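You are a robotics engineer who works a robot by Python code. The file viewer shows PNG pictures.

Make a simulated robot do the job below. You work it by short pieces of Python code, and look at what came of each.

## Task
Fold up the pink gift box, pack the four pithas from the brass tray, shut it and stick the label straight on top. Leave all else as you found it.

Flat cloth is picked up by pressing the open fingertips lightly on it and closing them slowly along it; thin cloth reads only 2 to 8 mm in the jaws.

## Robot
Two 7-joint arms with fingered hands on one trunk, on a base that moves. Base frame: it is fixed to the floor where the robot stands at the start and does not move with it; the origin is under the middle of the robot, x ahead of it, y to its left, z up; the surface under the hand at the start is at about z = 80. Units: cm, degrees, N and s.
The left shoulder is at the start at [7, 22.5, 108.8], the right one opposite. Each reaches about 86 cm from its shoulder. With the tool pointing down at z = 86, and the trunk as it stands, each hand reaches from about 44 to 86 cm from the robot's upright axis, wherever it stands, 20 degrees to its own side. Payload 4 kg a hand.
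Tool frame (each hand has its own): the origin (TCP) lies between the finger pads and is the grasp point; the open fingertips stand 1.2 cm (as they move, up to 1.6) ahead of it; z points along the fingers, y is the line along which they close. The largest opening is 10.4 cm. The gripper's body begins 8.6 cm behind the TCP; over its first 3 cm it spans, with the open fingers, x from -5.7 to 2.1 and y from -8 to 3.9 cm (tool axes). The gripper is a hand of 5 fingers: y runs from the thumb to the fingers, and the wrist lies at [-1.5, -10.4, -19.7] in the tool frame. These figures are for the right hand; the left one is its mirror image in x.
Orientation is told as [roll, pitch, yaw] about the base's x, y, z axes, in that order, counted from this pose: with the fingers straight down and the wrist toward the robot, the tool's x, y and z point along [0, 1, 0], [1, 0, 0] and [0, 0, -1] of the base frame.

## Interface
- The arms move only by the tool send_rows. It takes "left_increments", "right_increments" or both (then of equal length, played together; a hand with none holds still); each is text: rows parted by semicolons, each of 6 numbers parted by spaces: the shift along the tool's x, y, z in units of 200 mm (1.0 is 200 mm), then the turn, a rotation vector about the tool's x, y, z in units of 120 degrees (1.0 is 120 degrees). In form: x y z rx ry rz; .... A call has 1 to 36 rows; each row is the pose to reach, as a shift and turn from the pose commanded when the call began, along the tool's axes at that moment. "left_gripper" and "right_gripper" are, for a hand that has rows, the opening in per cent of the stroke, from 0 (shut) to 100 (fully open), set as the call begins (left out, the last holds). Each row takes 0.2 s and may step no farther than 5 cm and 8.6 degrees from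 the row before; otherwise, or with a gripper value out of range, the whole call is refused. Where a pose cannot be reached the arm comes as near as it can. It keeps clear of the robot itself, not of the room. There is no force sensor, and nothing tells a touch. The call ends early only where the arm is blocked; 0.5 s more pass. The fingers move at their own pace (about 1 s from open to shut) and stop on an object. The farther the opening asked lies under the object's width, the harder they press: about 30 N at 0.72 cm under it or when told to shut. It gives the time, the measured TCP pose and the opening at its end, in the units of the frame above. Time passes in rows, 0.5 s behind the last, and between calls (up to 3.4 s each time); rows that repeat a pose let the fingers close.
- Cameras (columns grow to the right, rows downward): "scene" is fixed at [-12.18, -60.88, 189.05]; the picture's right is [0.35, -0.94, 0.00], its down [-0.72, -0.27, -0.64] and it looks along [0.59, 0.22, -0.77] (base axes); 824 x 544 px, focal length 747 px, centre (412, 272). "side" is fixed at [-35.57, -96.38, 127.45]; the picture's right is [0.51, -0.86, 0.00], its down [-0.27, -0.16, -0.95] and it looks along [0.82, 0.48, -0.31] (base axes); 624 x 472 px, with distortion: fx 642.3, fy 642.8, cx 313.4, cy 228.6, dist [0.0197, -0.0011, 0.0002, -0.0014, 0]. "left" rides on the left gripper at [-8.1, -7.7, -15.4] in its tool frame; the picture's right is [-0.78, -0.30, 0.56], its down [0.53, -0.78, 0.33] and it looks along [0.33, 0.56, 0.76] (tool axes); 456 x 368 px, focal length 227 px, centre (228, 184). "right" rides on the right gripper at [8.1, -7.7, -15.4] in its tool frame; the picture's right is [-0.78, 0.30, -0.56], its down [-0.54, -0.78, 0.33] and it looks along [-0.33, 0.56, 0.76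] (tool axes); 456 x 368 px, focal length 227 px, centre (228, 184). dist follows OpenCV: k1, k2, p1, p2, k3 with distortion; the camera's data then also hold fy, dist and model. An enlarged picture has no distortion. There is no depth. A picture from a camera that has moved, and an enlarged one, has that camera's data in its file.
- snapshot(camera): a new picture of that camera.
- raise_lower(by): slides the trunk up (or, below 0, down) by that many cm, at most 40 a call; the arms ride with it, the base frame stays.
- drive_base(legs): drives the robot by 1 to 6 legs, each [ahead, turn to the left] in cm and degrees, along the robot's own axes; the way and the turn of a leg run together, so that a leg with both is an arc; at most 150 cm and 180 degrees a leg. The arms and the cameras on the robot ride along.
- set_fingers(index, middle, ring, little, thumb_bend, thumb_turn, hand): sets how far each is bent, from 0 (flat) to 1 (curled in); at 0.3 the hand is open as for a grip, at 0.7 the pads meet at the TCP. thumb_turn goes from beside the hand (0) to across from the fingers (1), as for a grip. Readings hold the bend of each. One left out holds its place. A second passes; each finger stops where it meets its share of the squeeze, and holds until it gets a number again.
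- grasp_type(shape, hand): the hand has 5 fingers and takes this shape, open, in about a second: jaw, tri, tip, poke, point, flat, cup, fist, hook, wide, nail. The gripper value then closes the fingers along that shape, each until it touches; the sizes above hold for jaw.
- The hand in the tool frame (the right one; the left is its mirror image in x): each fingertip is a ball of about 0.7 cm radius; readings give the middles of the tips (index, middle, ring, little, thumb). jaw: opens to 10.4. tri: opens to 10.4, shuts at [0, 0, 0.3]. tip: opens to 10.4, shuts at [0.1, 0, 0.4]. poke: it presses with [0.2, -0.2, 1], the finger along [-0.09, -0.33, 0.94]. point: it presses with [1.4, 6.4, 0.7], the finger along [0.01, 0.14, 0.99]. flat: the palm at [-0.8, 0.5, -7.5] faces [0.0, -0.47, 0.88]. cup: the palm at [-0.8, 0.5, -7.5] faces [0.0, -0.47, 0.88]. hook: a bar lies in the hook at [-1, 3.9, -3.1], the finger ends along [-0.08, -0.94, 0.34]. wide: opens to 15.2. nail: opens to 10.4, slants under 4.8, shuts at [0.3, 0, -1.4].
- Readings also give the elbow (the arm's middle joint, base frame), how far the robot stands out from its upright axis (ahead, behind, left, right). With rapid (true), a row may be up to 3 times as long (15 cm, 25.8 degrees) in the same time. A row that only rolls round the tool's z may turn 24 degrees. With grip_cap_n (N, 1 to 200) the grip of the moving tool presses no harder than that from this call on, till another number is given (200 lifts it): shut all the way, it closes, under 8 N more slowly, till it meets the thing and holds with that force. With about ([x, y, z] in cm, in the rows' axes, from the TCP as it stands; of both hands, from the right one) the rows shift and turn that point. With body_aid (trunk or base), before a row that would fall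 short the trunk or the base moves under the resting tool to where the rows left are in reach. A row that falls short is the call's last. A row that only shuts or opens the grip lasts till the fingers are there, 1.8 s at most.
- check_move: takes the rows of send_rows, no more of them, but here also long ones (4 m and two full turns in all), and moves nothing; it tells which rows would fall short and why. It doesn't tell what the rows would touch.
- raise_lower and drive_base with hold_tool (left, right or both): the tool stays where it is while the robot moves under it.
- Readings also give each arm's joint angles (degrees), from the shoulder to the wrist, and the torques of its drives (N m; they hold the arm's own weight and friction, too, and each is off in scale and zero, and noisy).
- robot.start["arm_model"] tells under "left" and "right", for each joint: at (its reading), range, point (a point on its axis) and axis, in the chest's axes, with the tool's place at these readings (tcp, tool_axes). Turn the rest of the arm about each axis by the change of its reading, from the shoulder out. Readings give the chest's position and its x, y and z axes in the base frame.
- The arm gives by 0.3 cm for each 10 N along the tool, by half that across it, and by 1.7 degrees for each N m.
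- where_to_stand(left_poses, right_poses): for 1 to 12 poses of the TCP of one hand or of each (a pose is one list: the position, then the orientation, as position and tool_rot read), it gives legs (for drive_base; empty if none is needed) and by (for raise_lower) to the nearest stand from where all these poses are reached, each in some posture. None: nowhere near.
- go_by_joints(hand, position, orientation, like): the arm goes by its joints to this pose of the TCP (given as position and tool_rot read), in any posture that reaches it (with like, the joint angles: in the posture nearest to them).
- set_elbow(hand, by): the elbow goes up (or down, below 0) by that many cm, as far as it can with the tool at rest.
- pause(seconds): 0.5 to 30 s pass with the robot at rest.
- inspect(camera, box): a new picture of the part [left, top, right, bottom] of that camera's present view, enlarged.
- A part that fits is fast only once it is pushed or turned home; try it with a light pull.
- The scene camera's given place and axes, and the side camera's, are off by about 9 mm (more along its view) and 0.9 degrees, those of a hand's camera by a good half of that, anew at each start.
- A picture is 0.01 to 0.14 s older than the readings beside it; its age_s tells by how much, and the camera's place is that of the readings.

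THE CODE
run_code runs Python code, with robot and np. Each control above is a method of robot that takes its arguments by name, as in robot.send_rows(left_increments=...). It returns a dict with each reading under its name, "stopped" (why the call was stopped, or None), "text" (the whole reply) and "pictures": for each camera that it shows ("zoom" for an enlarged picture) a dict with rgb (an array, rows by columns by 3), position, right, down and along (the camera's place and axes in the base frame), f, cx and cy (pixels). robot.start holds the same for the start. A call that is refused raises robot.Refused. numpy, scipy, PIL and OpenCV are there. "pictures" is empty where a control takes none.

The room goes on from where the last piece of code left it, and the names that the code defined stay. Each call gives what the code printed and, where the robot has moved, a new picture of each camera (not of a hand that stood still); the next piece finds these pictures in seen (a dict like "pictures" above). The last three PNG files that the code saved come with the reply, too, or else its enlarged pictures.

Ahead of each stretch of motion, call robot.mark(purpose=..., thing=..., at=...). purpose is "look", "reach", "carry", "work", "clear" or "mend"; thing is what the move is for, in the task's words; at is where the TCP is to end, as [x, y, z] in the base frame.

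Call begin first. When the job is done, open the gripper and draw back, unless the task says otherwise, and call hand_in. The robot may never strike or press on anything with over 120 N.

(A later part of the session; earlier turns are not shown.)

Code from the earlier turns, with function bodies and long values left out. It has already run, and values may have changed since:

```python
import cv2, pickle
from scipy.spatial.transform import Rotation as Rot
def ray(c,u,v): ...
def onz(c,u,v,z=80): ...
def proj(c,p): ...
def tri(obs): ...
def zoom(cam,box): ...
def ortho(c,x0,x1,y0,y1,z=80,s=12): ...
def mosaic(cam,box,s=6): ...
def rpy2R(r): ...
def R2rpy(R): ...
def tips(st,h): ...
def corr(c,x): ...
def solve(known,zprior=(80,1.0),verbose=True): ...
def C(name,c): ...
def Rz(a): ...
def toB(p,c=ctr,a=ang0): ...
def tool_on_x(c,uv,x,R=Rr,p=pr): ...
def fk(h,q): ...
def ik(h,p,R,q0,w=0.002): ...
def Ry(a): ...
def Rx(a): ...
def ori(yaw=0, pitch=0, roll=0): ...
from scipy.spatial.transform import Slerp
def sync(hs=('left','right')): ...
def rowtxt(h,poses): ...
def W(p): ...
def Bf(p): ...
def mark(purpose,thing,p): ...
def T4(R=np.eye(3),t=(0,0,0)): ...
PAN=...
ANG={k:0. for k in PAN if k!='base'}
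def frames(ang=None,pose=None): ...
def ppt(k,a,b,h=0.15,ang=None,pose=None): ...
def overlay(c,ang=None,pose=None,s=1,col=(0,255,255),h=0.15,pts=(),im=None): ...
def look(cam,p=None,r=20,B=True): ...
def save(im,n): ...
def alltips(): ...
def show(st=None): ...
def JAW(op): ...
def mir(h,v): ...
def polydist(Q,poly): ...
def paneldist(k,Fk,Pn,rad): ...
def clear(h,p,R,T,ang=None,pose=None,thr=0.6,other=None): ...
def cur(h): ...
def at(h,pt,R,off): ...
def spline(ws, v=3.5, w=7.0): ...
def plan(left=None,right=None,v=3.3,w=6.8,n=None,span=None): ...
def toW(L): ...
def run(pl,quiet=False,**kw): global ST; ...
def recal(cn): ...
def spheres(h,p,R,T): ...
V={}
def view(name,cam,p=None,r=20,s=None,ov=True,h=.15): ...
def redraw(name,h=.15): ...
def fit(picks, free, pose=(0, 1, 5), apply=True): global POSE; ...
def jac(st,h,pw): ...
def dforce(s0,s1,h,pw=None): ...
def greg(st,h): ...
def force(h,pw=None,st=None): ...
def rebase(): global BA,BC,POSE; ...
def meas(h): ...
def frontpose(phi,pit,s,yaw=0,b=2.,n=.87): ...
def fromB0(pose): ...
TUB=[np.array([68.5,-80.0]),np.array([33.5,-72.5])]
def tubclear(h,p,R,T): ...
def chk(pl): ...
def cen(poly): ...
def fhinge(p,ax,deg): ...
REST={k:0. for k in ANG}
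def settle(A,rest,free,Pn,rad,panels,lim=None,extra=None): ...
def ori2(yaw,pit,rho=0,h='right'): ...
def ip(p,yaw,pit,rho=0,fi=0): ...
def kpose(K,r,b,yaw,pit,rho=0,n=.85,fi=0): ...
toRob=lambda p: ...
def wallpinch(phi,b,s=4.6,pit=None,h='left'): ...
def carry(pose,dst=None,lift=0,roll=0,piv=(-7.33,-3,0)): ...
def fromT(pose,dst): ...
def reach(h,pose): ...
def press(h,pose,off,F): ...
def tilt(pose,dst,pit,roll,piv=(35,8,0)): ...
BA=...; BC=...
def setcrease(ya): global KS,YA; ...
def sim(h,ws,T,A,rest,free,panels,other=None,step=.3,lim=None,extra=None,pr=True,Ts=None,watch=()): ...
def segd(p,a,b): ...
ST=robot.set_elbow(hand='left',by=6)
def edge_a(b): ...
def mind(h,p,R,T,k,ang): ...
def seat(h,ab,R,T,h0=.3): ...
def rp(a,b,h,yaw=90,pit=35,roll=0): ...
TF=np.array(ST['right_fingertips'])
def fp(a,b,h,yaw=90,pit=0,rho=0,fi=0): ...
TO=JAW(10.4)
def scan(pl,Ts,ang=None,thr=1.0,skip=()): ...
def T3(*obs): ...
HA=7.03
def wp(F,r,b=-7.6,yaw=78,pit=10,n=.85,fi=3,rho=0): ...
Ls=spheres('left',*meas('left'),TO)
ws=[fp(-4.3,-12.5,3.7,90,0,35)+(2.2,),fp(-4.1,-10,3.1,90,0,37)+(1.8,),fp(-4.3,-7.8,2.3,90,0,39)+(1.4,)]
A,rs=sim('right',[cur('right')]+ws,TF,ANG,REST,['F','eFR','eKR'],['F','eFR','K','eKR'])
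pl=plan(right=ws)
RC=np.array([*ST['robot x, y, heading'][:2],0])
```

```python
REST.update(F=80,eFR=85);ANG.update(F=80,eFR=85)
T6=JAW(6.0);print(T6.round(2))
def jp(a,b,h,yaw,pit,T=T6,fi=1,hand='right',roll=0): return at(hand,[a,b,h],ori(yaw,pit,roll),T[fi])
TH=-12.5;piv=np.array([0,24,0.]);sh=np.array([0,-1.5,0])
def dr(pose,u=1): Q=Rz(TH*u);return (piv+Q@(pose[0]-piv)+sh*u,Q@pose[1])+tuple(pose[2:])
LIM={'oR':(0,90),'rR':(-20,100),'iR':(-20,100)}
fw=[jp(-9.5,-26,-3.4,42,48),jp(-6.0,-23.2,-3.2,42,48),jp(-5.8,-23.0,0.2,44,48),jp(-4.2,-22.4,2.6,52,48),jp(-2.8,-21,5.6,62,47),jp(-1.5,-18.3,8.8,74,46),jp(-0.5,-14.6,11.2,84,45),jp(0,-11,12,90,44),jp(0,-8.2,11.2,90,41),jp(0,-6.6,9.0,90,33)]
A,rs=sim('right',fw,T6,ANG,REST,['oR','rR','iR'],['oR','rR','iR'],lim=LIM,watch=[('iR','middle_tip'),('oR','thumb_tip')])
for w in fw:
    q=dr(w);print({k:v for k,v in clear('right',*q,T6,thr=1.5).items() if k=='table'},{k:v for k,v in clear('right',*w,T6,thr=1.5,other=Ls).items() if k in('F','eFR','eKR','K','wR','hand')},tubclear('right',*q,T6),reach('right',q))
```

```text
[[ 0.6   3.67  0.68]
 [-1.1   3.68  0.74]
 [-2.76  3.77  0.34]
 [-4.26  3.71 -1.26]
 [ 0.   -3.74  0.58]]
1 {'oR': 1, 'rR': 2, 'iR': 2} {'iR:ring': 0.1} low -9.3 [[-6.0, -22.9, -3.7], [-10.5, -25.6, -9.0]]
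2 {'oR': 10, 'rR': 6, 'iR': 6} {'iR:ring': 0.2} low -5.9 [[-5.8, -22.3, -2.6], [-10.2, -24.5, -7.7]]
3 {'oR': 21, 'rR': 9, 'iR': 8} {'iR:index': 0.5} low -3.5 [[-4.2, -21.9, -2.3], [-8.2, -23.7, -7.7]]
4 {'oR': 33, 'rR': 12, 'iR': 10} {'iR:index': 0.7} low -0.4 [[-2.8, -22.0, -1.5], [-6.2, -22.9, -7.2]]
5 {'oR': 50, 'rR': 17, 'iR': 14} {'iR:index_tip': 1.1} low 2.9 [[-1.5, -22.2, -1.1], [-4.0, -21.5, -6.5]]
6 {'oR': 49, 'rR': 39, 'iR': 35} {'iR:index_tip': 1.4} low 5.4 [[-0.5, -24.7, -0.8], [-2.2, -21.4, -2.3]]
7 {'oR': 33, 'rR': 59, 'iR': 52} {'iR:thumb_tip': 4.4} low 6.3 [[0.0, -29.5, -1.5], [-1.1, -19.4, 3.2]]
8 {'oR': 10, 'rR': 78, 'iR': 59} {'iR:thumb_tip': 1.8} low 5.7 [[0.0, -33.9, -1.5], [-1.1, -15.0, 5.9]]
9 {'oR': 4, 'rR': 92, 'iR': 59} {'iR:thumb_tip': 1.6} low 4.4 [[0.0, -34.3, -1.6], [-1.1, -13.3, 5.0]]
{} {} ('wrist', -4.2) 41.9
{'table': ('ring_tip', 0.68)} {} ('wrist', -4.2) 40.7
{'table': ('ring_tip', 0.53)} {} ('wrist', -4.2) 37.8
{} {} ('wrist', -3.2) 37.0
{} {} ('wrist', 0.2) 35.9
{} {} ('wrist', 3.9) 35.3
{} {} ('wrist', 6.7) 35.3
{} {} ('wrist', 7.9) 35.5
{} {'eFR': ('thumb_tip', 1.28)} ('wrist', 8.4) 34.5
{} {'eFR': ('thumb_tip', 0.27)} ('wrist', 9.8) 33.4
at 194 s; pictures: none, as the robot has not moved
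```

```python
TUBF=W([-13.3,-36,0])[:2],W([-14.1,-45,0])[:2]
def tubclear(h,p,R,T):
    N,Pn,rad=spheres(h,np.array(p,float),R,T);Pw=Pn@Rz(BA).T+BC;d=TUB[1]-TUB[0];n=np.array([-d[1],d[0]])/np.linalg.norm(d);n*=np.sign(n[1])
    e=np.maximum((Pw[:,:2]-TUB[0])@n-1.0,0);d=TUBF[1]-TUBF[0];n=np.array([-d[1],d[0]])/np.linalg.norm(d);n*=-np.sign(n[0]);e2=np.maximum((Pw[:,:2]-TUBF[0])@n,0)
    x=np.sqrt(e**2+e2**2+np.maximum(Pw[:,2]-84.6,0)**2)-rad;i=x.argmin();return N[i],round(float(x[i]),1)
def tp(o,r,a,yaw,pit,T,n=.85,hand='right'):
    f=np.radians(o);sg=-1 if hand=='right' else 1
    return at(hand,[a,sg*(11.5+r*np.cos(f)+n*np.sin(f)),.15+r*np.sin(f)-n*np.cos(f)],ori(-sg*yaw,pit),T[4])
for op in (4.2,5.2):
  T6=JAW(op);print('op',op)
  fw=[jp(-9.5,-25,-3.4,42,50,T6),jp(-6.0,-21.8,-3.2,42,50,T6),jp(-5.8,-21.6,0.4,44,50,T6),jp(-4.4,-20.4,3.2,52,50,T6),jp(-3.0,-17.8,6.2,64,50,T6),tp(50,5.2,-2.6,76,50,T6,1.6),tp(70,4.6,-1.3,86,50,T6),tp(89,4.4,-1,90,46,T6),tp(90,4.4,-1,90,30,T6),tp(90,4.2,-1,90,15,T6)]
  A,rs=sim('right',fw,T6,ANG,REST,['oR','rR','iR'],['oR','rR','iR'],lim=LIM,watch=[('iR','middle_tip'),('oR','thumb_tip')])
  for w in fw:
    q=dr(w);print({k:v for k,v in clear('right',*q,T6,thr=1.5).items() if k=='table'},{k:v for k,v in clear('right',*w,T6,thr=1.5,other=Ls).items() if k in('F','eFR','eKR','K','wR','hand')},tubclear('right',*q,T6),reach('right',q),(w[0]+w[1]@T6[1]).round(1))
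```

```text
op 4.2
1 {'oR': 3, 'rR': 3, 'iR': 3} {'iR:little': 0.1} low -8.1 [[-6.0, -21.2, -4.0], [-9.5, -23.0, -8.1]]
2 {'oR': 16, 'rR': 6, 'iR': 6} {'iR:middle': 0.6} low -4.5 [[-5.8, -20.7, -2.7], [-9.3, -21.9, -6.9]]
3 {'oR': 32, 'rR': 9, 'iR': 7} {'iR:index': 0.7} low -1.7 [[-4.4, -20.0, -2.2], [-7.6, -20.4, -6.7]]
4 {'oR': 53, 'rR': 9, 'iR': 6} {'iR:index': 1.3} low 1.3 [[-3.0, -19.7, -1.4], [-5.6, -18.5, -6.1]]
5 {'oR': 90, 'rR': 0, 'iR': 0} {'oR:index_tip': 1.8} low 2.4 [[-0.6, -18.7, -1.0], [-2.6, -14.5, -4.4]]
6 {'oR': 90, 'rR': 38, 'iR': 17} {'rR:ring_tip': 0.9, 'iR:index': 7.9, 'iR:index_tip': 24.3, 'iR:middle': 4.5, 'iR:middle_tip': 26.1, 'iR:ring_tip': 42.0} low 3.5 [[0.1, -20.6, 0.6], [-1.3, -15.5, -2.2]]
7 {'oR': 90, 'rR': 38, 'iR': 32} {'iR:index': 23.1, 'iR:index_tip': 8.6, 'iR:middle': 22.9, 'iR:middle_tip': 6.6, 'iR:ring': 2.2, 'iR:ring_tip': 30.6} low 3.8 [[0.1, -22.4, 0.9], [-1.0, -15.9, -0.8]]
8 {'oR': 90, 'rR': 51, 'iR': 42} {'oR:thumb_tip': 1.0, 'iR:index': 23.9, 'iR:index_tip': 8.9, 'iR:middle': 23.1, 'iR:middle_tip': 7.2, 'iR:ring': 3.6, 'iR:ring_tip': 30.3} low 3.9 [[0.1, -23.5, 0.9], [-1.0, -15.9, -0.7]]
9 {'oR': 89, 'rR': 60, 'iR': 52} {'oR:thumb_tip': 3.2, 'iR:index': 24.4, 'iR:index_tip': 9.4, 'iR:middle': 23.3, 'iR:middle_tip': 7.8, 'iR:ring': 4.3, 'iR:ring_tip': 30.3, 'iR:little_tip': 0.0} low 3.7 [[0.1, -24.6, 0.9], [-1.0, -15.7, -0.6]]
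{} {} ('little_tip', 8.3) 41.5 [ -9.5 -25.   -3.4]
{'table': ('ring_tip', 0.51)} {} ('little', 7.7) 40.3 [ -6.  -21.8  -3.2]
{'table': ('ring_tip', 0.48)} {} ('little', 7.5) 37.1 [ -5.8 -21.6   0.4]
{} {} ('palm', 6.8) 35.6 [ -4.4 -20.4   3.2]
{} {} ('palm', 6.2) 34.7 [ -3.  -17.8   6.2]
{} {'eFR': ('index_tip', -0.23), 'eKR': ('ring_tip', 1.43)} ('wrist', 3.8) 35.9 [ -0.6 -12.7   7.3]
{} {'eFR': ('index_tip', 1.23), 'eKR': ('little_tip', 1.02)} ('wrist', 2.5) 37.6 [  0.1 -10.2   8.4]
{} {'eFR': ('thumb_tip', -0.21)} ('wrist', 4.2) 37.2 [ 0.1 -8.4  8.5]
{} {'eFR': ('thumb_tip', -0.29)} ('wrist', 9.9) 33.5 [ 0.1 -7.4  7.3]
{} {'eFR': ('thumb_tip', -0.29)} ('wrist', 14.7) 31.3 [ 0.1 -6.9  5.7]
op 5.2
1 {'oR': 3, 'rR': 2, 'iR': 2} {'iR:little': 0.1} low -8.9 [[-6.0, -21.3, -3.8], [-10.0, -23.5, -8.8]]
2 {'oR': 13, 'rR': 7, 'iR': 6} {'iR:ring': 0.3} low -5.3 [[-5.8, -20.9, -2.3], [-9.7, -22.4, -7.3]]
3 {'oR': 31, 'rR': 9, 'iR': 7} {'iR:index': 0.7} low -2.5 [[-4.4, -20.1, -2.0], [-8.0, -20.6, -7.5]]
4 {'oR': 53, 'rR': 8, 'iR': 5} {'rR:index_tip': 0.2, 'iR:index': 1.1} low 0.5 [[-3.0, -19.8, -1.3], [-5.9, -18.3, -7.0]]
5 {'oR': 90, 'rR': 15, 'iR': 10} {'oR:index_tip': 23.8, 'oR:middle_tip': 11.3, 'rR:index_tip': 33.9, 'rR:middle_tip': 12.9, 'iR:index_tip': 16.3} low 2.4 [[-0.5, -19.2, -0.4], [-2.6, -14.5, -4.4]]
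6 {'oR': 90, 'rR': 30, 'iR': 20} {'iR:index': 7.0, 'iR:index_tip': 25.6, 'iR:middle': 3.9, 'iR:middle_tip': 27.3, 'iR:ring_tip': 42.0} low 3.5 [[0.1, -21.5, 0.5], [-1.3, -15.5, -2.2]]
7 {'oR': 89, 'rR': 35, 'iR': 31} {'oR:thumb_tip': 0.1, 'iR:index': 22.7, 'iR:index_tip': 9.1, 'iR:middle': 23.4, 'iR:middle_tip': 6.5, 'iR:ring': 2.1, 'iR:ring_tip': 30.9} low 3.8 [[0.1, -23.4, 0.9], [-1.0, -15.9, -0.7]]
8 {'oR': 90, 'rR': 47, 'iR': 40} {'oR:thumb_tip': 0.5, 'iR:index': 23.4, 'iR:index_tip': 9.2, 'iR:middle': 23.5, 'iR:middle_tip': 6.8, 'iR:ring': 3.0, 'iR:ring_tip': 30.7} low 3.9 [[0.1, -24.3, 0.9], [-1.0, -15.9, -0.7]]
9 {'oR': 90, 'rR': 57, 'iR': 50} {'oR:thumb_tip': 2.1, 'iR:index': 24.0, 'iR:index_tip': 9.7, 'iR:middle': 23.7, 'iR:middle_tip': 7.4, 'iR:ring': 3.8, 'iR:ring_tip': 30.8} low 3.7 [[0.1, -25.4, 0.9], [-1.0, -15.7, -0.7]]
{} {} ('little_tip', 8.3) 42.0 [ -9.5 -25.   -3.4]
{'table': ('ring_tip', 0.51)} {} ('little', 7.7) 40.7 [ -6.  -21.8  -3.2]
{'table': ('ring_tip', 0.48)} {} ('little', 7.5) 37.5 [ -5.8 -21.6   0.4]
{} {} ('palm', 6.6) 36.0 [ -4.4 -20.4   3.2]
{'table': ('thumb_tip', 1.45)} {} ('palm', 6.0) 35.1 [ -3.  -17.8   6.2]
{} {'eFR': ('index_tip', 0.13), 'eKR': ('ring_tip', 1.42)} ('wrist', 4.0) 35.6 [ -0.5 -12.1   8.1]
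{} {'eFR': ('thumb_tip', 1.26)} ('wrist', 2.8) 37.3 [ 0.1 -9.6  9.2]
{} {'eFR': ('thumb_tip', -0.21)} ('wrist', 4.6) 36.9 [ 0.1 -7.7  9.2]
{} {'eFR': ('thumb_tip', -0.29)} ('wrist', 10.2) 33.3 [ 0.1 -6.5  7.7]
{} {'eFR': ('thumb_tip', -0.29)} ('wrist', 15.0) 31.2 [ 0.1 -5.9  5.9]
at 194 s; pictures: none, as the robot has not moved
```

```python
T6=JAW(7.0)
fw=[jp(-9.5,-26,-3.4,42,48,T6),jp(-6.1,-22.4,-3.2,42,48,T6),jp(-5.9,-22.2,0.4,44,48,T6),jp(-4.6,-21.0,3.6,51,48,T6),jp(-3.2,-18.4,7.0,62,48,T6),jp(-2.0,-15,9.6,74,49,T6),jp(-0.8,-11.6,10.7,84,50,T6),jp(0,-9,10.8,90,50,T6),tp(89,4.4,-1,90,47,T6),tp(90,4.2,-1,90,36,T6)]
A,rs=sim('right',fw,T6,ANG,REST,['oR','rR','iR'],['oR','rR','iR'],lim=LIM,watch=[('iR','middle_tip'),('oR','thumb_tip')])
for w in fw:
    q=dr(w);print({k:v for k,v in clear('right',*q,T6,thr=1.5).items() if k=='table'},{k:v for k,v in clear('right',*w,T6,thr=1.5,other=Ls).items() if k in('F','eFR','eKR','K','wR','hand')},tubclear('right',*q,T6),reach('right',q),(w[0]+w[1]@T6[1]).round(1))
ops=[7,5.6,4.2,2.6,1.0];w2=[fw[-1],tp(90,4.0,-1,90,27,JAW(5.6)),tp(90,3.8,-1,90,17,JAW(4.2)),tp(90,3.6,-1,90,8,JAW(2.6)),tp(90,3.4,-1,90,2,JAW(1.0))]
sim('right',w2,T6,A,rs,['oR','rR','iR'],['oR','rR','iR'],lim=LIM,watch=[('iR','middle_tip'),('oR','thumb_tip')],Ts=[JAW(o) for o in ops]);
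```

```text
1 {'oR': 1, 'rR': 2, 'iR': 2} {'iR:little': 0.1} low -10.0 [[-6.1, -22.1, -3.6], [-11.1, -25.2, -9.7]]
2 {'oR': 11, 'rR': 6, 'iR': 6} {'iR:ring': 0.2} low -6.4 [[-5.9, -21.6, -2.2], [-10.8, -24.0, -8.3]]
3 {'oR': 28, 'rR': 9, 'iR': 7} {'iR:index': 0.7} low -3.2 [[-4.6, -21.0, -1.8], [-9.1, -21.9, -8.5]]
4 {'oR': 52, 'rR': 8, 'iR': 5} {'iR:index_tip': 1.3} low 0.2 [[-3.2, -20.8, -1.4], [-6.9, -19.2, -8.4]]
5 {'oR': 72, 'rR': 15, 'iR': 11} {'iR:index_tip': 1.5} low 2.7 [[-2.0, -21.2, -1.1], [-4.6, -17.3, -7.0]]
6 {'oR': 85, 'rR': 20, 'iR': 16} {'iR:index_tip': 1.4} low 3.7 [[-0.8, -21.9, -0.8], [-2.5, -16.2, -5.0]]
7 {'oR': 90, 'rR': 30, 'iR': 26} {'iR:middle_tip': 1.6} low 3.8 [[-0.0, -23.0, -0.7], [-1.1, -15.8, -2.9]]
8 {'oR': 89, 'rR': 39, 'iR': 36} {'oR:thumb_tip': 0.4, 'iR:middle_tip': 1.4} low 3.8 [[0.1, -24.9, -0.7], [-1.0, -15.9, -0.7]]
9 {'oR': 90, 'rR': 46, 'iR': 43} {'oR:thumb_tip': 0.8, 'iR:middle_tip': 1.5} low 3.7 [[0.1, -25.4, -0.7], [-1.0, -15.7, -0.7]]
{} {} ('little_tip', 7.9) 42.4 [ -9.5 -26.   -3.4]
{'table': ('ring_tip', 0.67)} {} ('little', 7.3) 40.8 [ -6.1 -22.4  -3.2]
{'table': ('ring_tip', 0.61)} {} ('little', 7.2) 37.7 [ -5.9 -22.2   0.4]
{} {} ('palm', 6.6) 35.6 [ -4.6 -21.    3.6]
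{} {} ('palm', 6.8) 34.1 [ -3.2 -18.4   7. ]
{} {} ('palm', 6.5) 34.4 [ -2.  -15.    9.6]
{} {} ('wrist', 4.1) 36.2 [ -0.8 -11.6  10.7]
{} {} ('wrist', 3.7) 37.8 [ 0.  -9.  10.8]
{} {'eFR': ('thumb_tip', -0.21)} ('wrist', 4.9) 36.6 [ 0.1 -6.6 10.6]
{} {'eFR': ('thumb_tip', -0.29)} ('wrist', 8.6) 34.2 [ 0.1 -5.4  9.2]
1 {'oR': 90, 'rR': 57, 'iR': 53} {'oR:thumb_tip': 1.7, 'iR:index_tip': 0.2, 'iR:middle_tip': 1.9} low 3.5 [[0.1, -24.8, -0.7], [-1.0, -15.5, -0.7]]
2 {'oR': 89, 'rR': 72, 'iR': 60} {'oR:thumb_tip': 3.3, 'iR:index_tip': 0.8, 'iR:middle_tip': 1.7} low 3.2 [[0.1, -24.6, -0.7], [-1.0, -15.3, -0.6]]
3 {'oR': 89, 'rR': 92, 'iR': 62} {'oR:thumb_tip': 5.0, 'iR:index_tip': 1.3, 'iR:middle_tip': 1.5} low 3.0 [[0.1, -24.3, -0.7], [-1.0, -15.1, -0.6]]
4 {'oR': 88, 'rR': 100, 'iR': 76} {'oR:thumb_tip': 6.4, 'iR:index_tip': 1.5, 'iR:middle_tip': 1.5} low 2.8 [[0.1, -24.1, -0.7], [-1.0, -14.9, -0.6]]
at 194 s; pictures: none, as the robot has not moved
```

```python
L0=cur('left');Lm=meas('left');Lh=((L0[0]+Lm[0])/2,Slerp([0,1],Rot.from_matrix([L0[1],Lm[1]]))(.5).as_matrix())
lw=[dr(Lh,.12),dr(Lh,.5),dr(Lh,.92),dr(L0,1.0)];lw=[w+(0.7,) for w in lw]
PRE=dr(jp(-11,-27,-3.4,42,48,T6))
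rw=[fp(-4.5,-12,2.6,90,0,39)+(2.4,),fp(-5.8,-16.8,3.8,88,0,31),fp(-12,-21.5,5,70,10,15),fp(-19,-23.5,5,46,30,3),PRE]
pl=plan(left=lw,right=rw,span={'left':(0.3,0.95)})
ok=chk(pl)
for i,w in enumerate(pl['right']):
    u=np.clip(np.degrees(Rot.from_matrix(pl['left'][i][1]@L0[1].T).as_rotvec()[2])/TH,0,1);o=dr((np.zeros(3),np.eye(3)),u)[0]
    c=clear('right',*w,TF,pose=np.array([*o,0,0,TH*u]),thr=1.2);print(i,round(u,2),c,tubclear('right',*w,TF),reach('right',w))
print([clear('right',*PRE,t,pose=np.array([*dr((np.zeros(3),np.eye(3)))[0],0,0,TH]),thr=3) for t in(TF,(TF+TO)/2,TO)])
```

```text
19 rows: ok
0 0.0 {'eFR': ('middle', -0.69)} ('cam', 5.9) 38.3
1 0.0 {'eFR': ('ring', -0.69), 'eKR': ('little', 1.09)} ('cam', 5.4) 38.7
2 0.0 {'eFR': ('ring_tip', -0.58), 'eKR': ('little_tip', 1.12)} ('cam', 6.1) 39.1
3 0.0 {} ('thumbbase', 6.6) 38.9
4 0.0 {} ('thumbbase', 5.7) 38.5
5 0.01 {} ('thumbbase', 4.7) 37.8
6 0.06 {} ('thumbbase', 3.9) 37.1
7 0.11 {} ('thumbbase', 3.7) 36.4
8 0.2 {} ('thumbbase', 4.5) 35.6
9 0.31 {} ('palm', 4.5) 35.1
10 0.41 {} ('palm', 3.7) 34.9
11 0.52 {} ('little', 3.3) 35.0
12 0.63 {} ('little', 3.2) 35.4
13 0.74 {} ('little', 3.3) 36.1
14 0.85 {} ('little_tip', 3.6) 37.2
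15 0.93 {} ('little_tip', 4.5) 38.5
16 0.97 {} ('little_tip', 5.7) 40.1
17 1.0 {} ('little_tip', 6.9) 41.8
18 1.0 {} ('little_tip', 7.5) 42.9
[{'iR': ('ring_tip', 2.6)}, {'iR': ('ring_tip', 1.86)}, {'iR': ('ring_tip', 2.69)}]
at 194 s; pictures: scene, side
```

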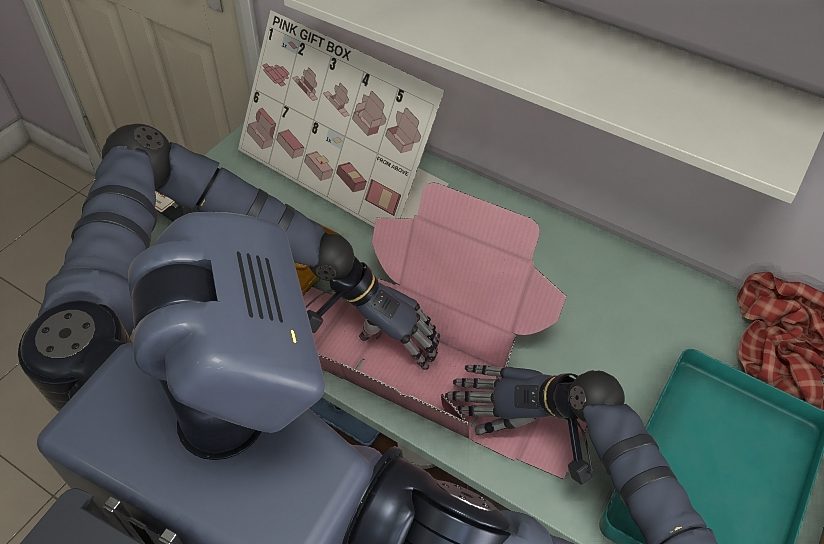

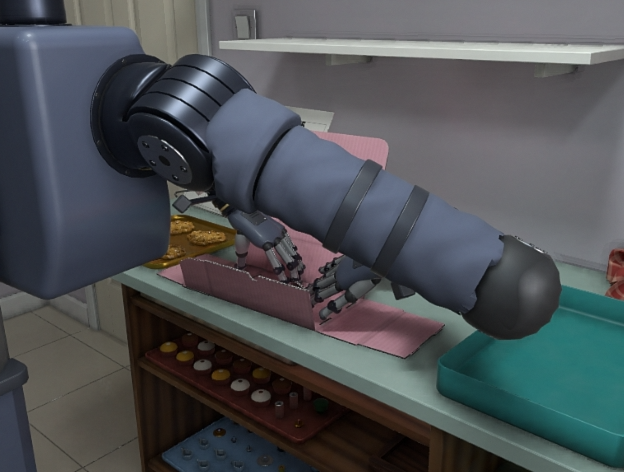

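```python
mark('reach','right side flap of the pink gift box',PRE[0])
if run(pl):
    ST=robot.grasp_type(shape='jaw',hand='right');show();print(force('left'),Bf(ST['right_elbow']))
    o=dr((np.zeros(3),np.eye(3)))[0];POSE=np.array([*o,0,0,TH])
    view('a','scene',[-5,-8,3],r=18);view('b','left');view('c','right')
```

```text
t 199.6 stopped None
left B [-1.67  5.5   1.35] rpy [  7.7  -0.8 -99.3] err [ 0.54 -0.46  1.36] [-3.8 -1.1  1.1] open 9.62 jaw [0.33, 0.3, 0.3, 0.3, 0.34, 0.97]
   tips [[-2.99, 0.18, 1.01], [-1.41, -0.57, 1.19], [0.02, -0.66, 1.85], [1.42, -0.77, 3.85], [-0.64, 11.2, 1.12]]
   q [89.5, 32.7, -120.8, 108.2, 97.2, -24.1, -38.5] tau [2.69, -3.18, -4.95, 2.32, -0.28, -3.6, -0.17]
right B [-25.26 -25.5   -5.99] rpy [ -0.2 -48.1  29.6] err [-0.04  0.08  0.05] [-0.1 -0.2 -0.1] open 0.01 flat [0.0, 0.0, 0.01, 0.0, 0.7, 0.0]
   tips [[-21.8, -22.14, 2.77], [-19.9, -23.66, 3.31], [-19.48, -25.9, 2.41], [-20.44, -29.14, 2.05], [-26.95, -21.8, 1.37]]
   q [-54.6, -1.2, 34.1, 103.5, 128.7, -69.6, -122.3] tau [-6.73, 4.15, 2.26, 2.7, 0.83, -0.68, -0.11]
t 200.9 stopped None
left B [-1.55  5.48  1.43] rpy [  7.6  -0.9 -99.3] err [ 0.65 -0.48  1.44] [-3.8 -1.   1.1] open 9.29 jaw [0.34, 0.3, 0.3, 0.3, 0.37, 0.97]
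   tips [[-2.9, 0.31, 1.01], [-1.37, -0.53, 1.3], [0.14, -0.69, 1.93], [1.53, -0.8, 3.93], [-0.69, 11.03, 1.13]]
   q [89.5, 32.6, -120.7, 108.1, 97.4, -24.2, -38.5] tau [2.17, -3.09, -5.5, 1.74, -0.26, -4.01, -0.33]
right B [-25.22 -25.52  -6.  ] rpy [ -0.1 -48.1  29.6] err [-0.01  0.07  0.04] [-0.  -0.1 -0. ] open 9.89 jaw [0.3, 0.29, 0.26, 0.26, 0.32, 0.88]
   tips [[-21.99, -23.0, -1.85], [-20.84, -24.24, -1.72], [-20.17, -25.96, -1.18], [-20.91, -28.23, -0.26], [-28.5, -26.09, -10.08]]
   q [-54.5, -1.2, 34.1, 103.5, 128.7, -69.6, -122.2] tau [-6.99, 3.45, 2.45, 2.84, 0.79, -0.58, -0.13]
(array([ -6.4,   8. , -25.1]), array([-0.94, -4.72,  1.73,  1.05, -0.16, -0.32, -0.41])) [-62.16693856 -20.44111975  17.23460014]
at 205 s; pictures: scene, right, left, side, a.png, b.png, c.png
```

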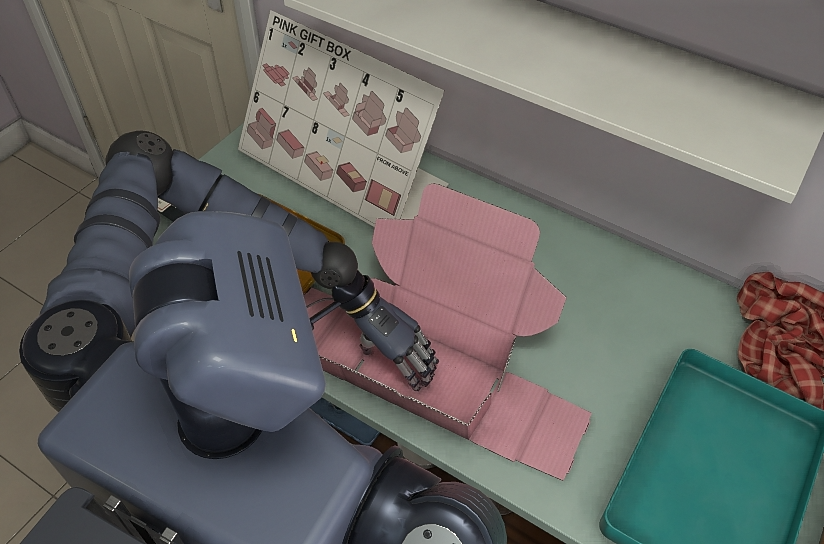

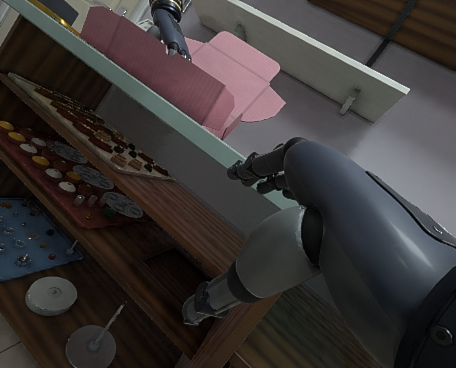

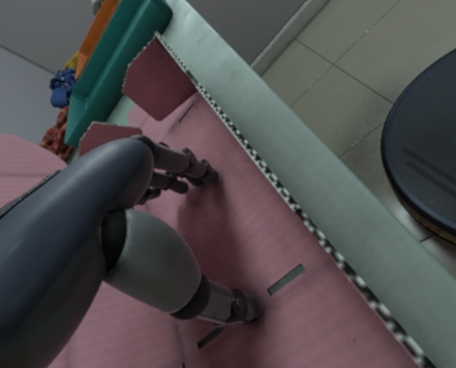

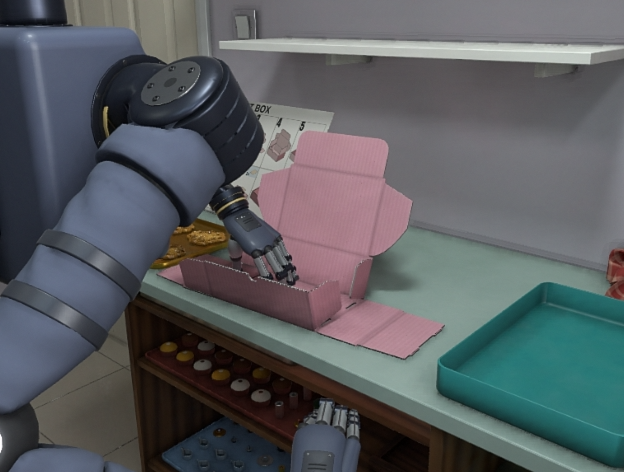

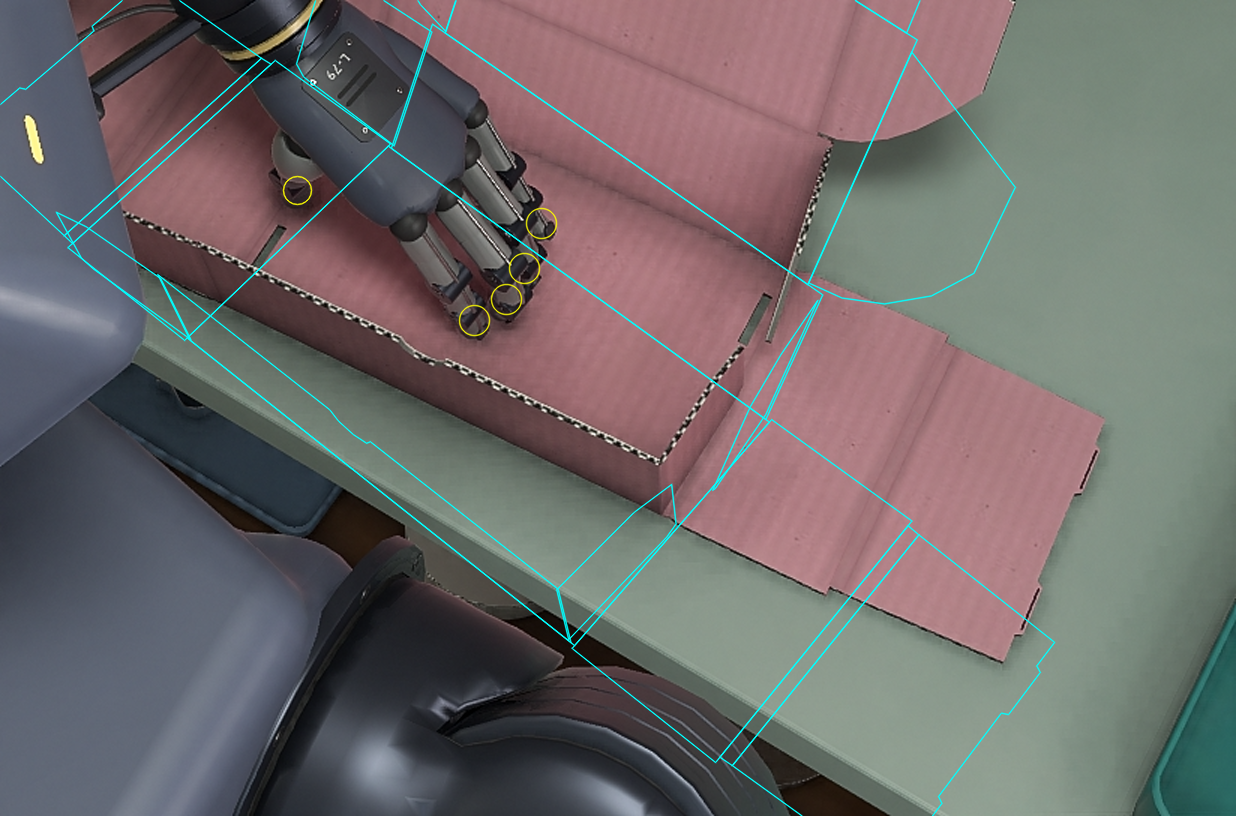

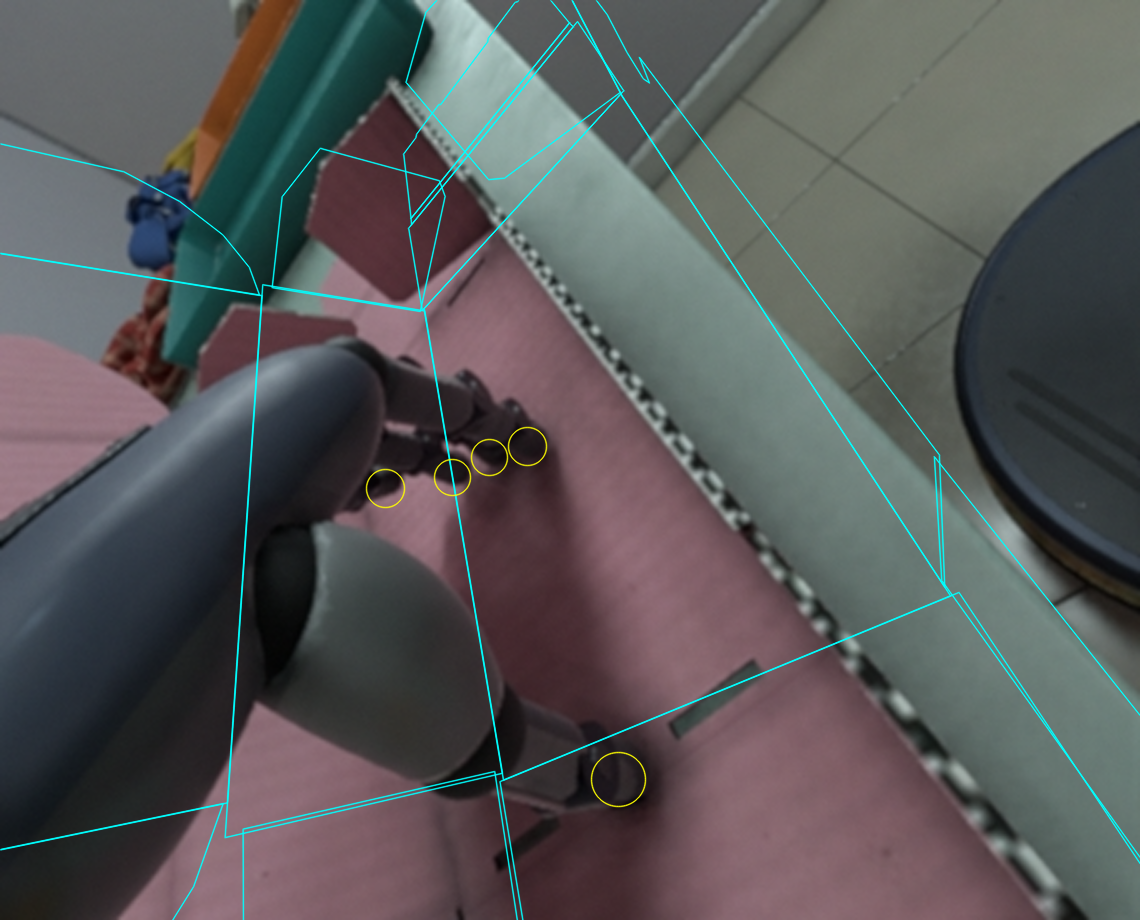

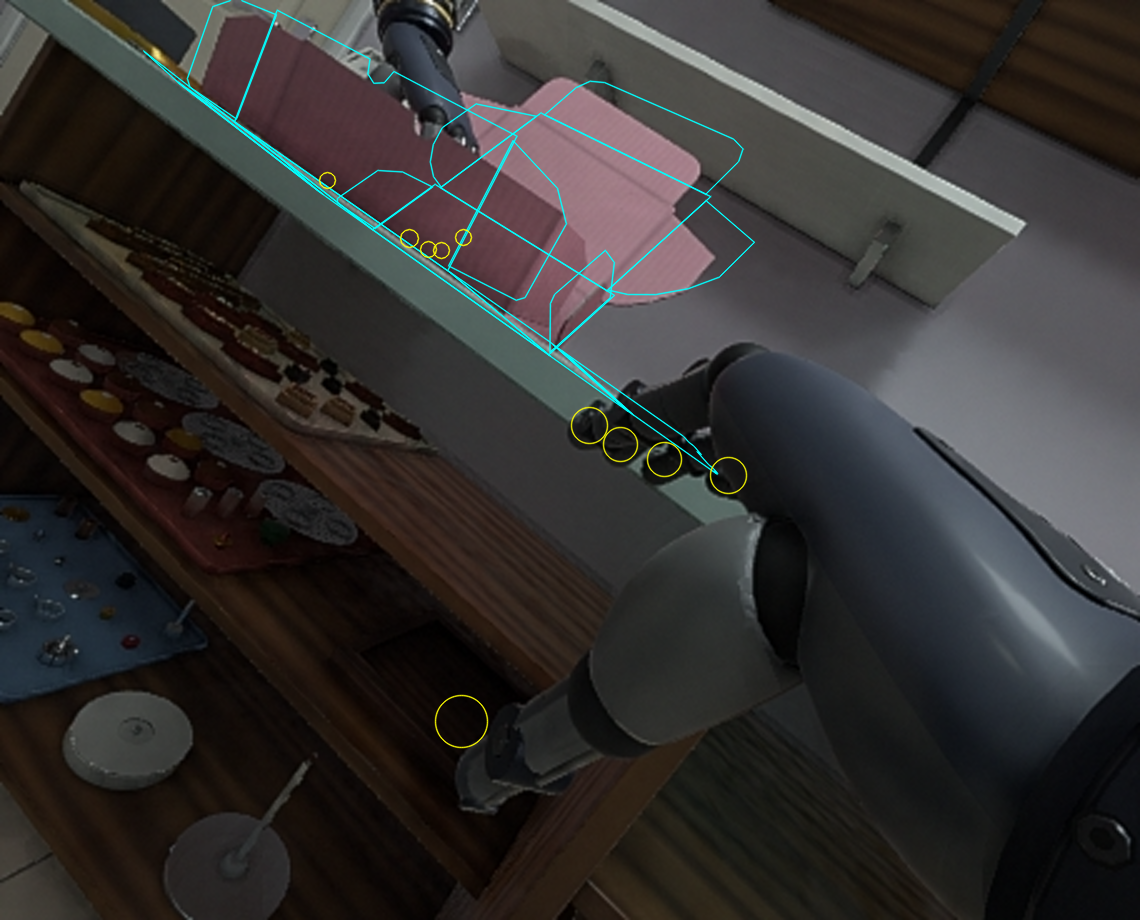

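```python
POSE=np.zeros(6)
fit([('a','iR',(6.5,-27.03),(1104,419)),('a','iR',(-6.5,-27.03),(1003,660)),('a','oR',(7.2,-19.17),(948,338)),('a','oR',(-7.2,-19.17),(827,594)),('a','F',(-14.57,-11.3,.15),(659,462)),('a','eFR',(-12.78,-17.97,.15),(741,346)),('a','lid',(14.7,-10.5),(819,133)),('a','eKR',(7.67,-17.97,.15),(769,341)),('a','base',(-2.3,10.9),(282,227)),('a','base',(5.25,-10.9),(768,295)),('b','eFR',(-12.78,-17.97,.15),(307,228))],['F','eFR','K','eKR','iR'])
rebase();REST.update({k:ANG[k] for k in('F','eFR','K','eKR','iR')})
c0=C('scene',robot.start['pictures']['scene']);im=ortho(c0,38,82,-24,16,z=81.0,s=22)
F=frames()
for k in('iL','oL'):
    P=[W((F[k]@[a,b,.15,1])[:3]) for a,b in PAN[k][3]];cv2.polylines(im,[np.array([[(16-p[1])*22,(82-p[0])*22] for p in P],np.int32)],True,(0,255,255),1)
save(im,'b');redraw('a')
```

```text
pose [-0.08 -0.04  0.    0.    0.   -0.14] {'F': 76.9, 'eFR': 82.8, 'K': 65.4, 'eKR': 79.7, 'iR': 1.1} res [0.07 0.01 0.07 0.06 0.16 0.05 0.07 0.04 0.09 0.01 0.13]
box [ 50.09 -40.26  79.79] -6.89
at 205 s; pictures: b.png, a.png
```

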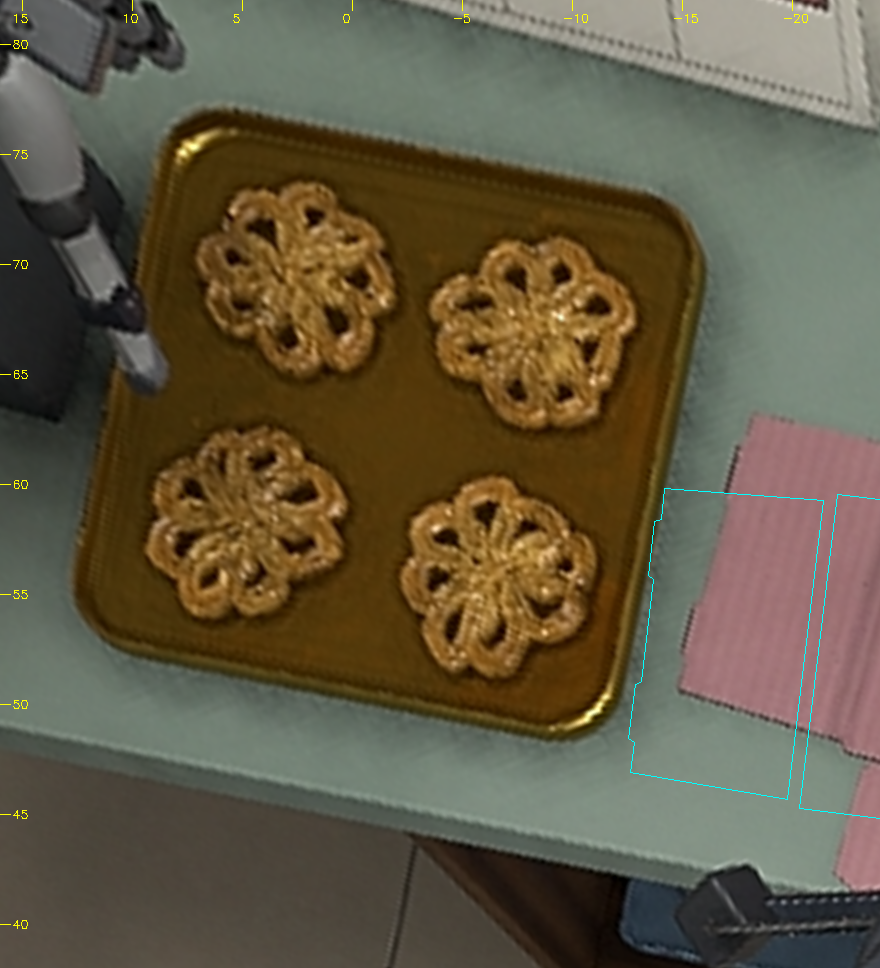

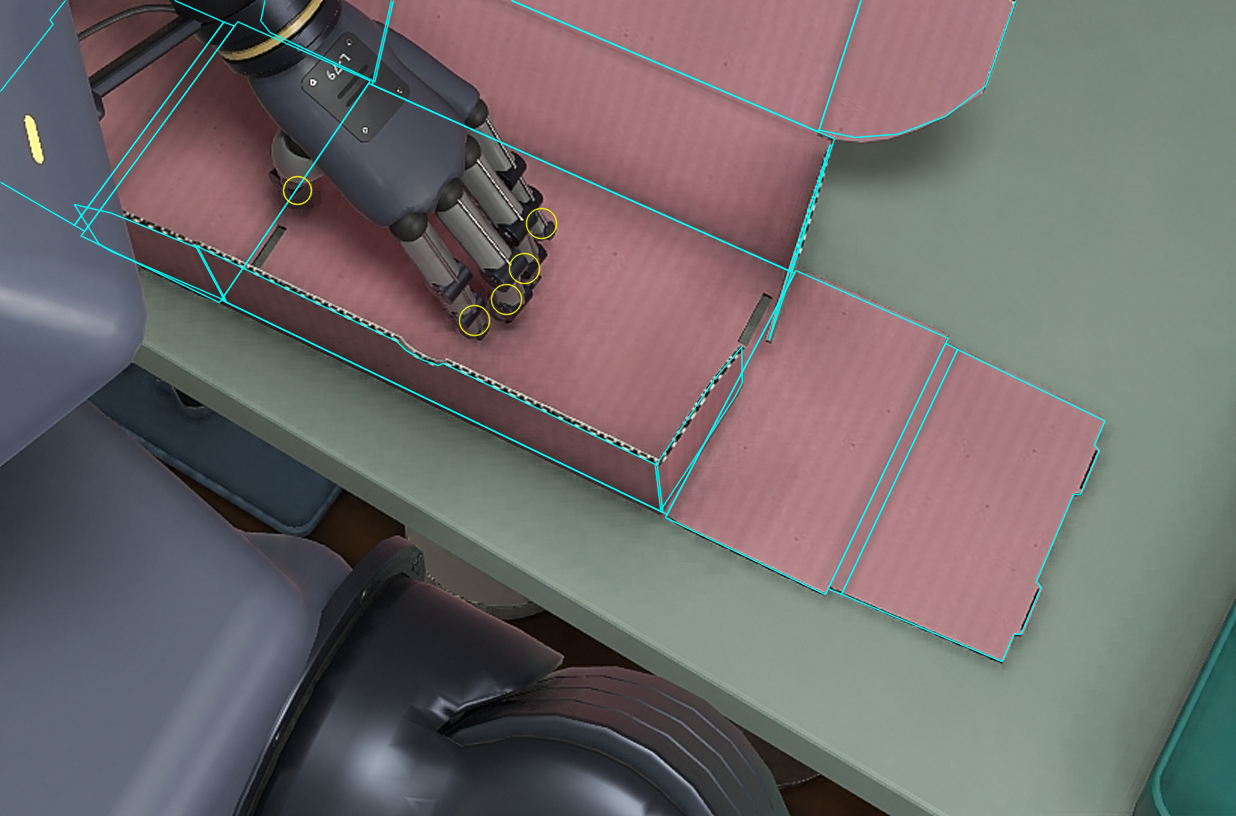

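```python
def wallpinch(phi,b,s=4.6,pit=None,h='left'):
    f=np.radians(phi);pit=90-phi if pit is None else pit
    return at(h,[-HA-s*np.cos(f),b,.15+s*np.sin(f)],ori(0,pit),[0,0,.35])
WP=wallpinch(84,3.0,3.8,4)
lw=[(np.array([-1.4,5.4,4.0]),ori(-97,0,6),2.5),(np.array([-2.2,5.2,8.6]),ori(-80,0,4)),(np.array([-5.6,4,9.6]),ori(-35,2)),(np.array([-7.6,3.1,7.6]),ori(-6,4)),WP+(2.2,)]
pl=plan(left=lw);T7=JAW(7.0)
ok=chk(pl);scan(pl,{'left':T7,'right':TO},skip=('table',))
TH=-10.8;piv=np.array([3,30,0.]);sh=np.array([-0.3,-0.6,0])
for q in([-6.65,-24,0],[-6.5,-27,0],[0.5,3,0],[-7,11.5,0],[4.5,0,0],[-6.5,27,0],[6.5,27,0]):
    p=dr((np.array(q,float),np.eye(3)))[0];print(q,p.round(1),'over',round(edge_a(p[1])-p[0],1))
w=dr(WP);print((w[0]+w[1]@mir('left',[-1.5,-10.4,-19.7])).round(1))
```

```text
18 rows: ok
0 {'l': {'base': ('index_tip', -0.44)}}
9 {'l': {'F': ('thumb_tip', 0.89)}}
10 {'l': {'F': ('thumb_tip', 0.68)}}
11 {'l': {'F': ('thumb_tip', 0.8)}}
[-6.65, -24, 0] [-16.9 -21.8   0. ] over 3.1
[-6.5, -27, 0] [-17.3 -24.8   0. ] over 3.3
[0.5, 3, 0] [-4.8  3.3  0. ] over -6.9
[-7, 11.5, 0] [-10.6  13.1   0. ] over -0.3
[4.5, 0, 0] [-1.4 -0.3  0. ] over -10.6
[-6.5, 27, 0] [-7.2 28.2  0. ] over -2.5
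[6.5, 27, 0] [ 5.6 25.8  0. ] over -15.4
[-23.9   8.5  23.2]
at 207 s; pictures: scene, left, side
```

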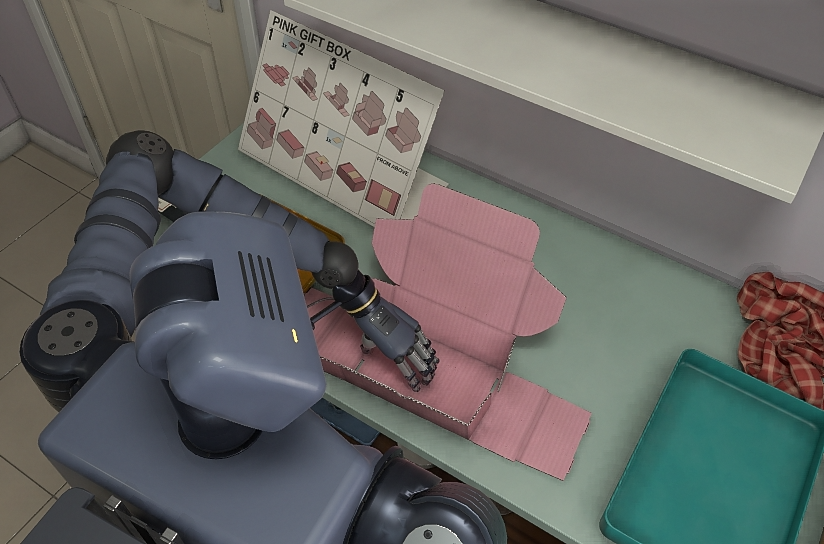

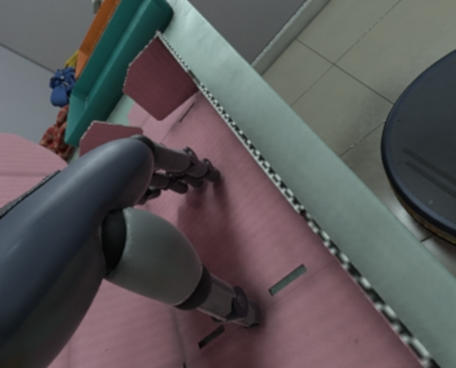

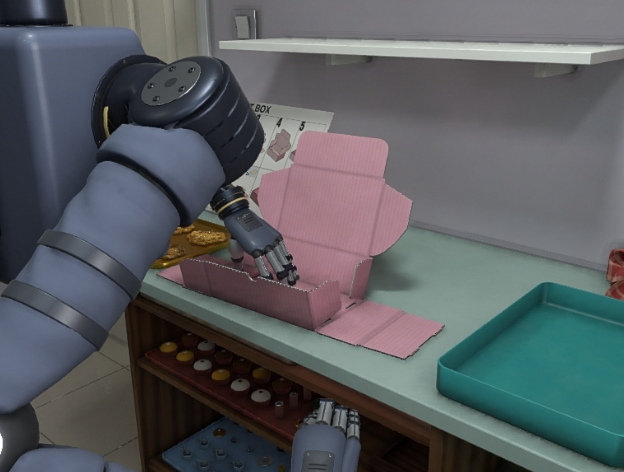

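```python
WP=wallpinch(84,3.0,3.8,1.5)
lw=[(np.array([-1.4,5.4,4.0]),ori(-97,0,6),2.5),(np.array([-2.2,5.2,9.0]),ori(-80,0,4)),(np.array([-5.6,4,10.1]),ori(-35,1)),(np.array([-7.6,3.1,7.8]),ori(-6,1.5)),WP+(2.2,)]
sl=[dr(WP,u) for u in(.3,.7,1)];sl=[(p+[0,0,.25*(i<2)],R,1.2) for i,(p,R) in enumerate(sl)]
if chk(plan(left=lw+sl)):
    pl=plan(left=lw);mark('reach','front wall of the pink gift box',WP[0]);run(pl,left_gripper=70);print(Bf(ST['left_elbow']))
    view('a','scene',[-4,-2,3],r=16);view('b','left')
```

```text
23 rows: ok
t 211.3 stopped None
left B [-7.47  3.03  4.25] rpy [-0.3 -1.5 -0.4] err [-0.04  0.03 -0.02] [-0.3  0.  -0.4] open 7.27 jaw [0.42, 0.42, 0.42, 0.43, 0.42, 0.99]
   tips [[-3.12, 2.39, 3.98], [-3.17, 4.17, 3.99], [-2.99, 5.7, 4.4], [-3.1, 7.13, 5.65], [-11.86, 3.08, 3.77]]
   q [74.1, 15.5, -108.6, 129.1, 29.0, -100.1, 115.7] tau [12.14, -0.92, 4.97, 2.42, -0.79, -0.34, -0.06]
right B [-25.06 -25.62  -5.96] rpy [ -0.  -48.   29.7] err [ 0.01 -0.01  0.08] [-0.   0.   0.1] open 10.29 jaw [0.31, 0.3, 0.3, 0.31, 0.3, 0.97]
   tips [[-21.92, -23.07, -2.04], [-20.79, -24.44, -1.86], [-20.28, -25.98, -1.65], [-20.82, -28.13, -0.43], [-28.42, -27.48, -10.42]]
   q [-54.3, -1.2, 34.0, 103.1, 128.7, -69.7, -122.4] tau [-7.14, 4.19, 2.14, 2.95, 0.82, -0.65, -0.04]
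[-6.22245107 32.77537598 28.31460014]
at 211 s; pictures: scene, left, side, a.png, b.png
```

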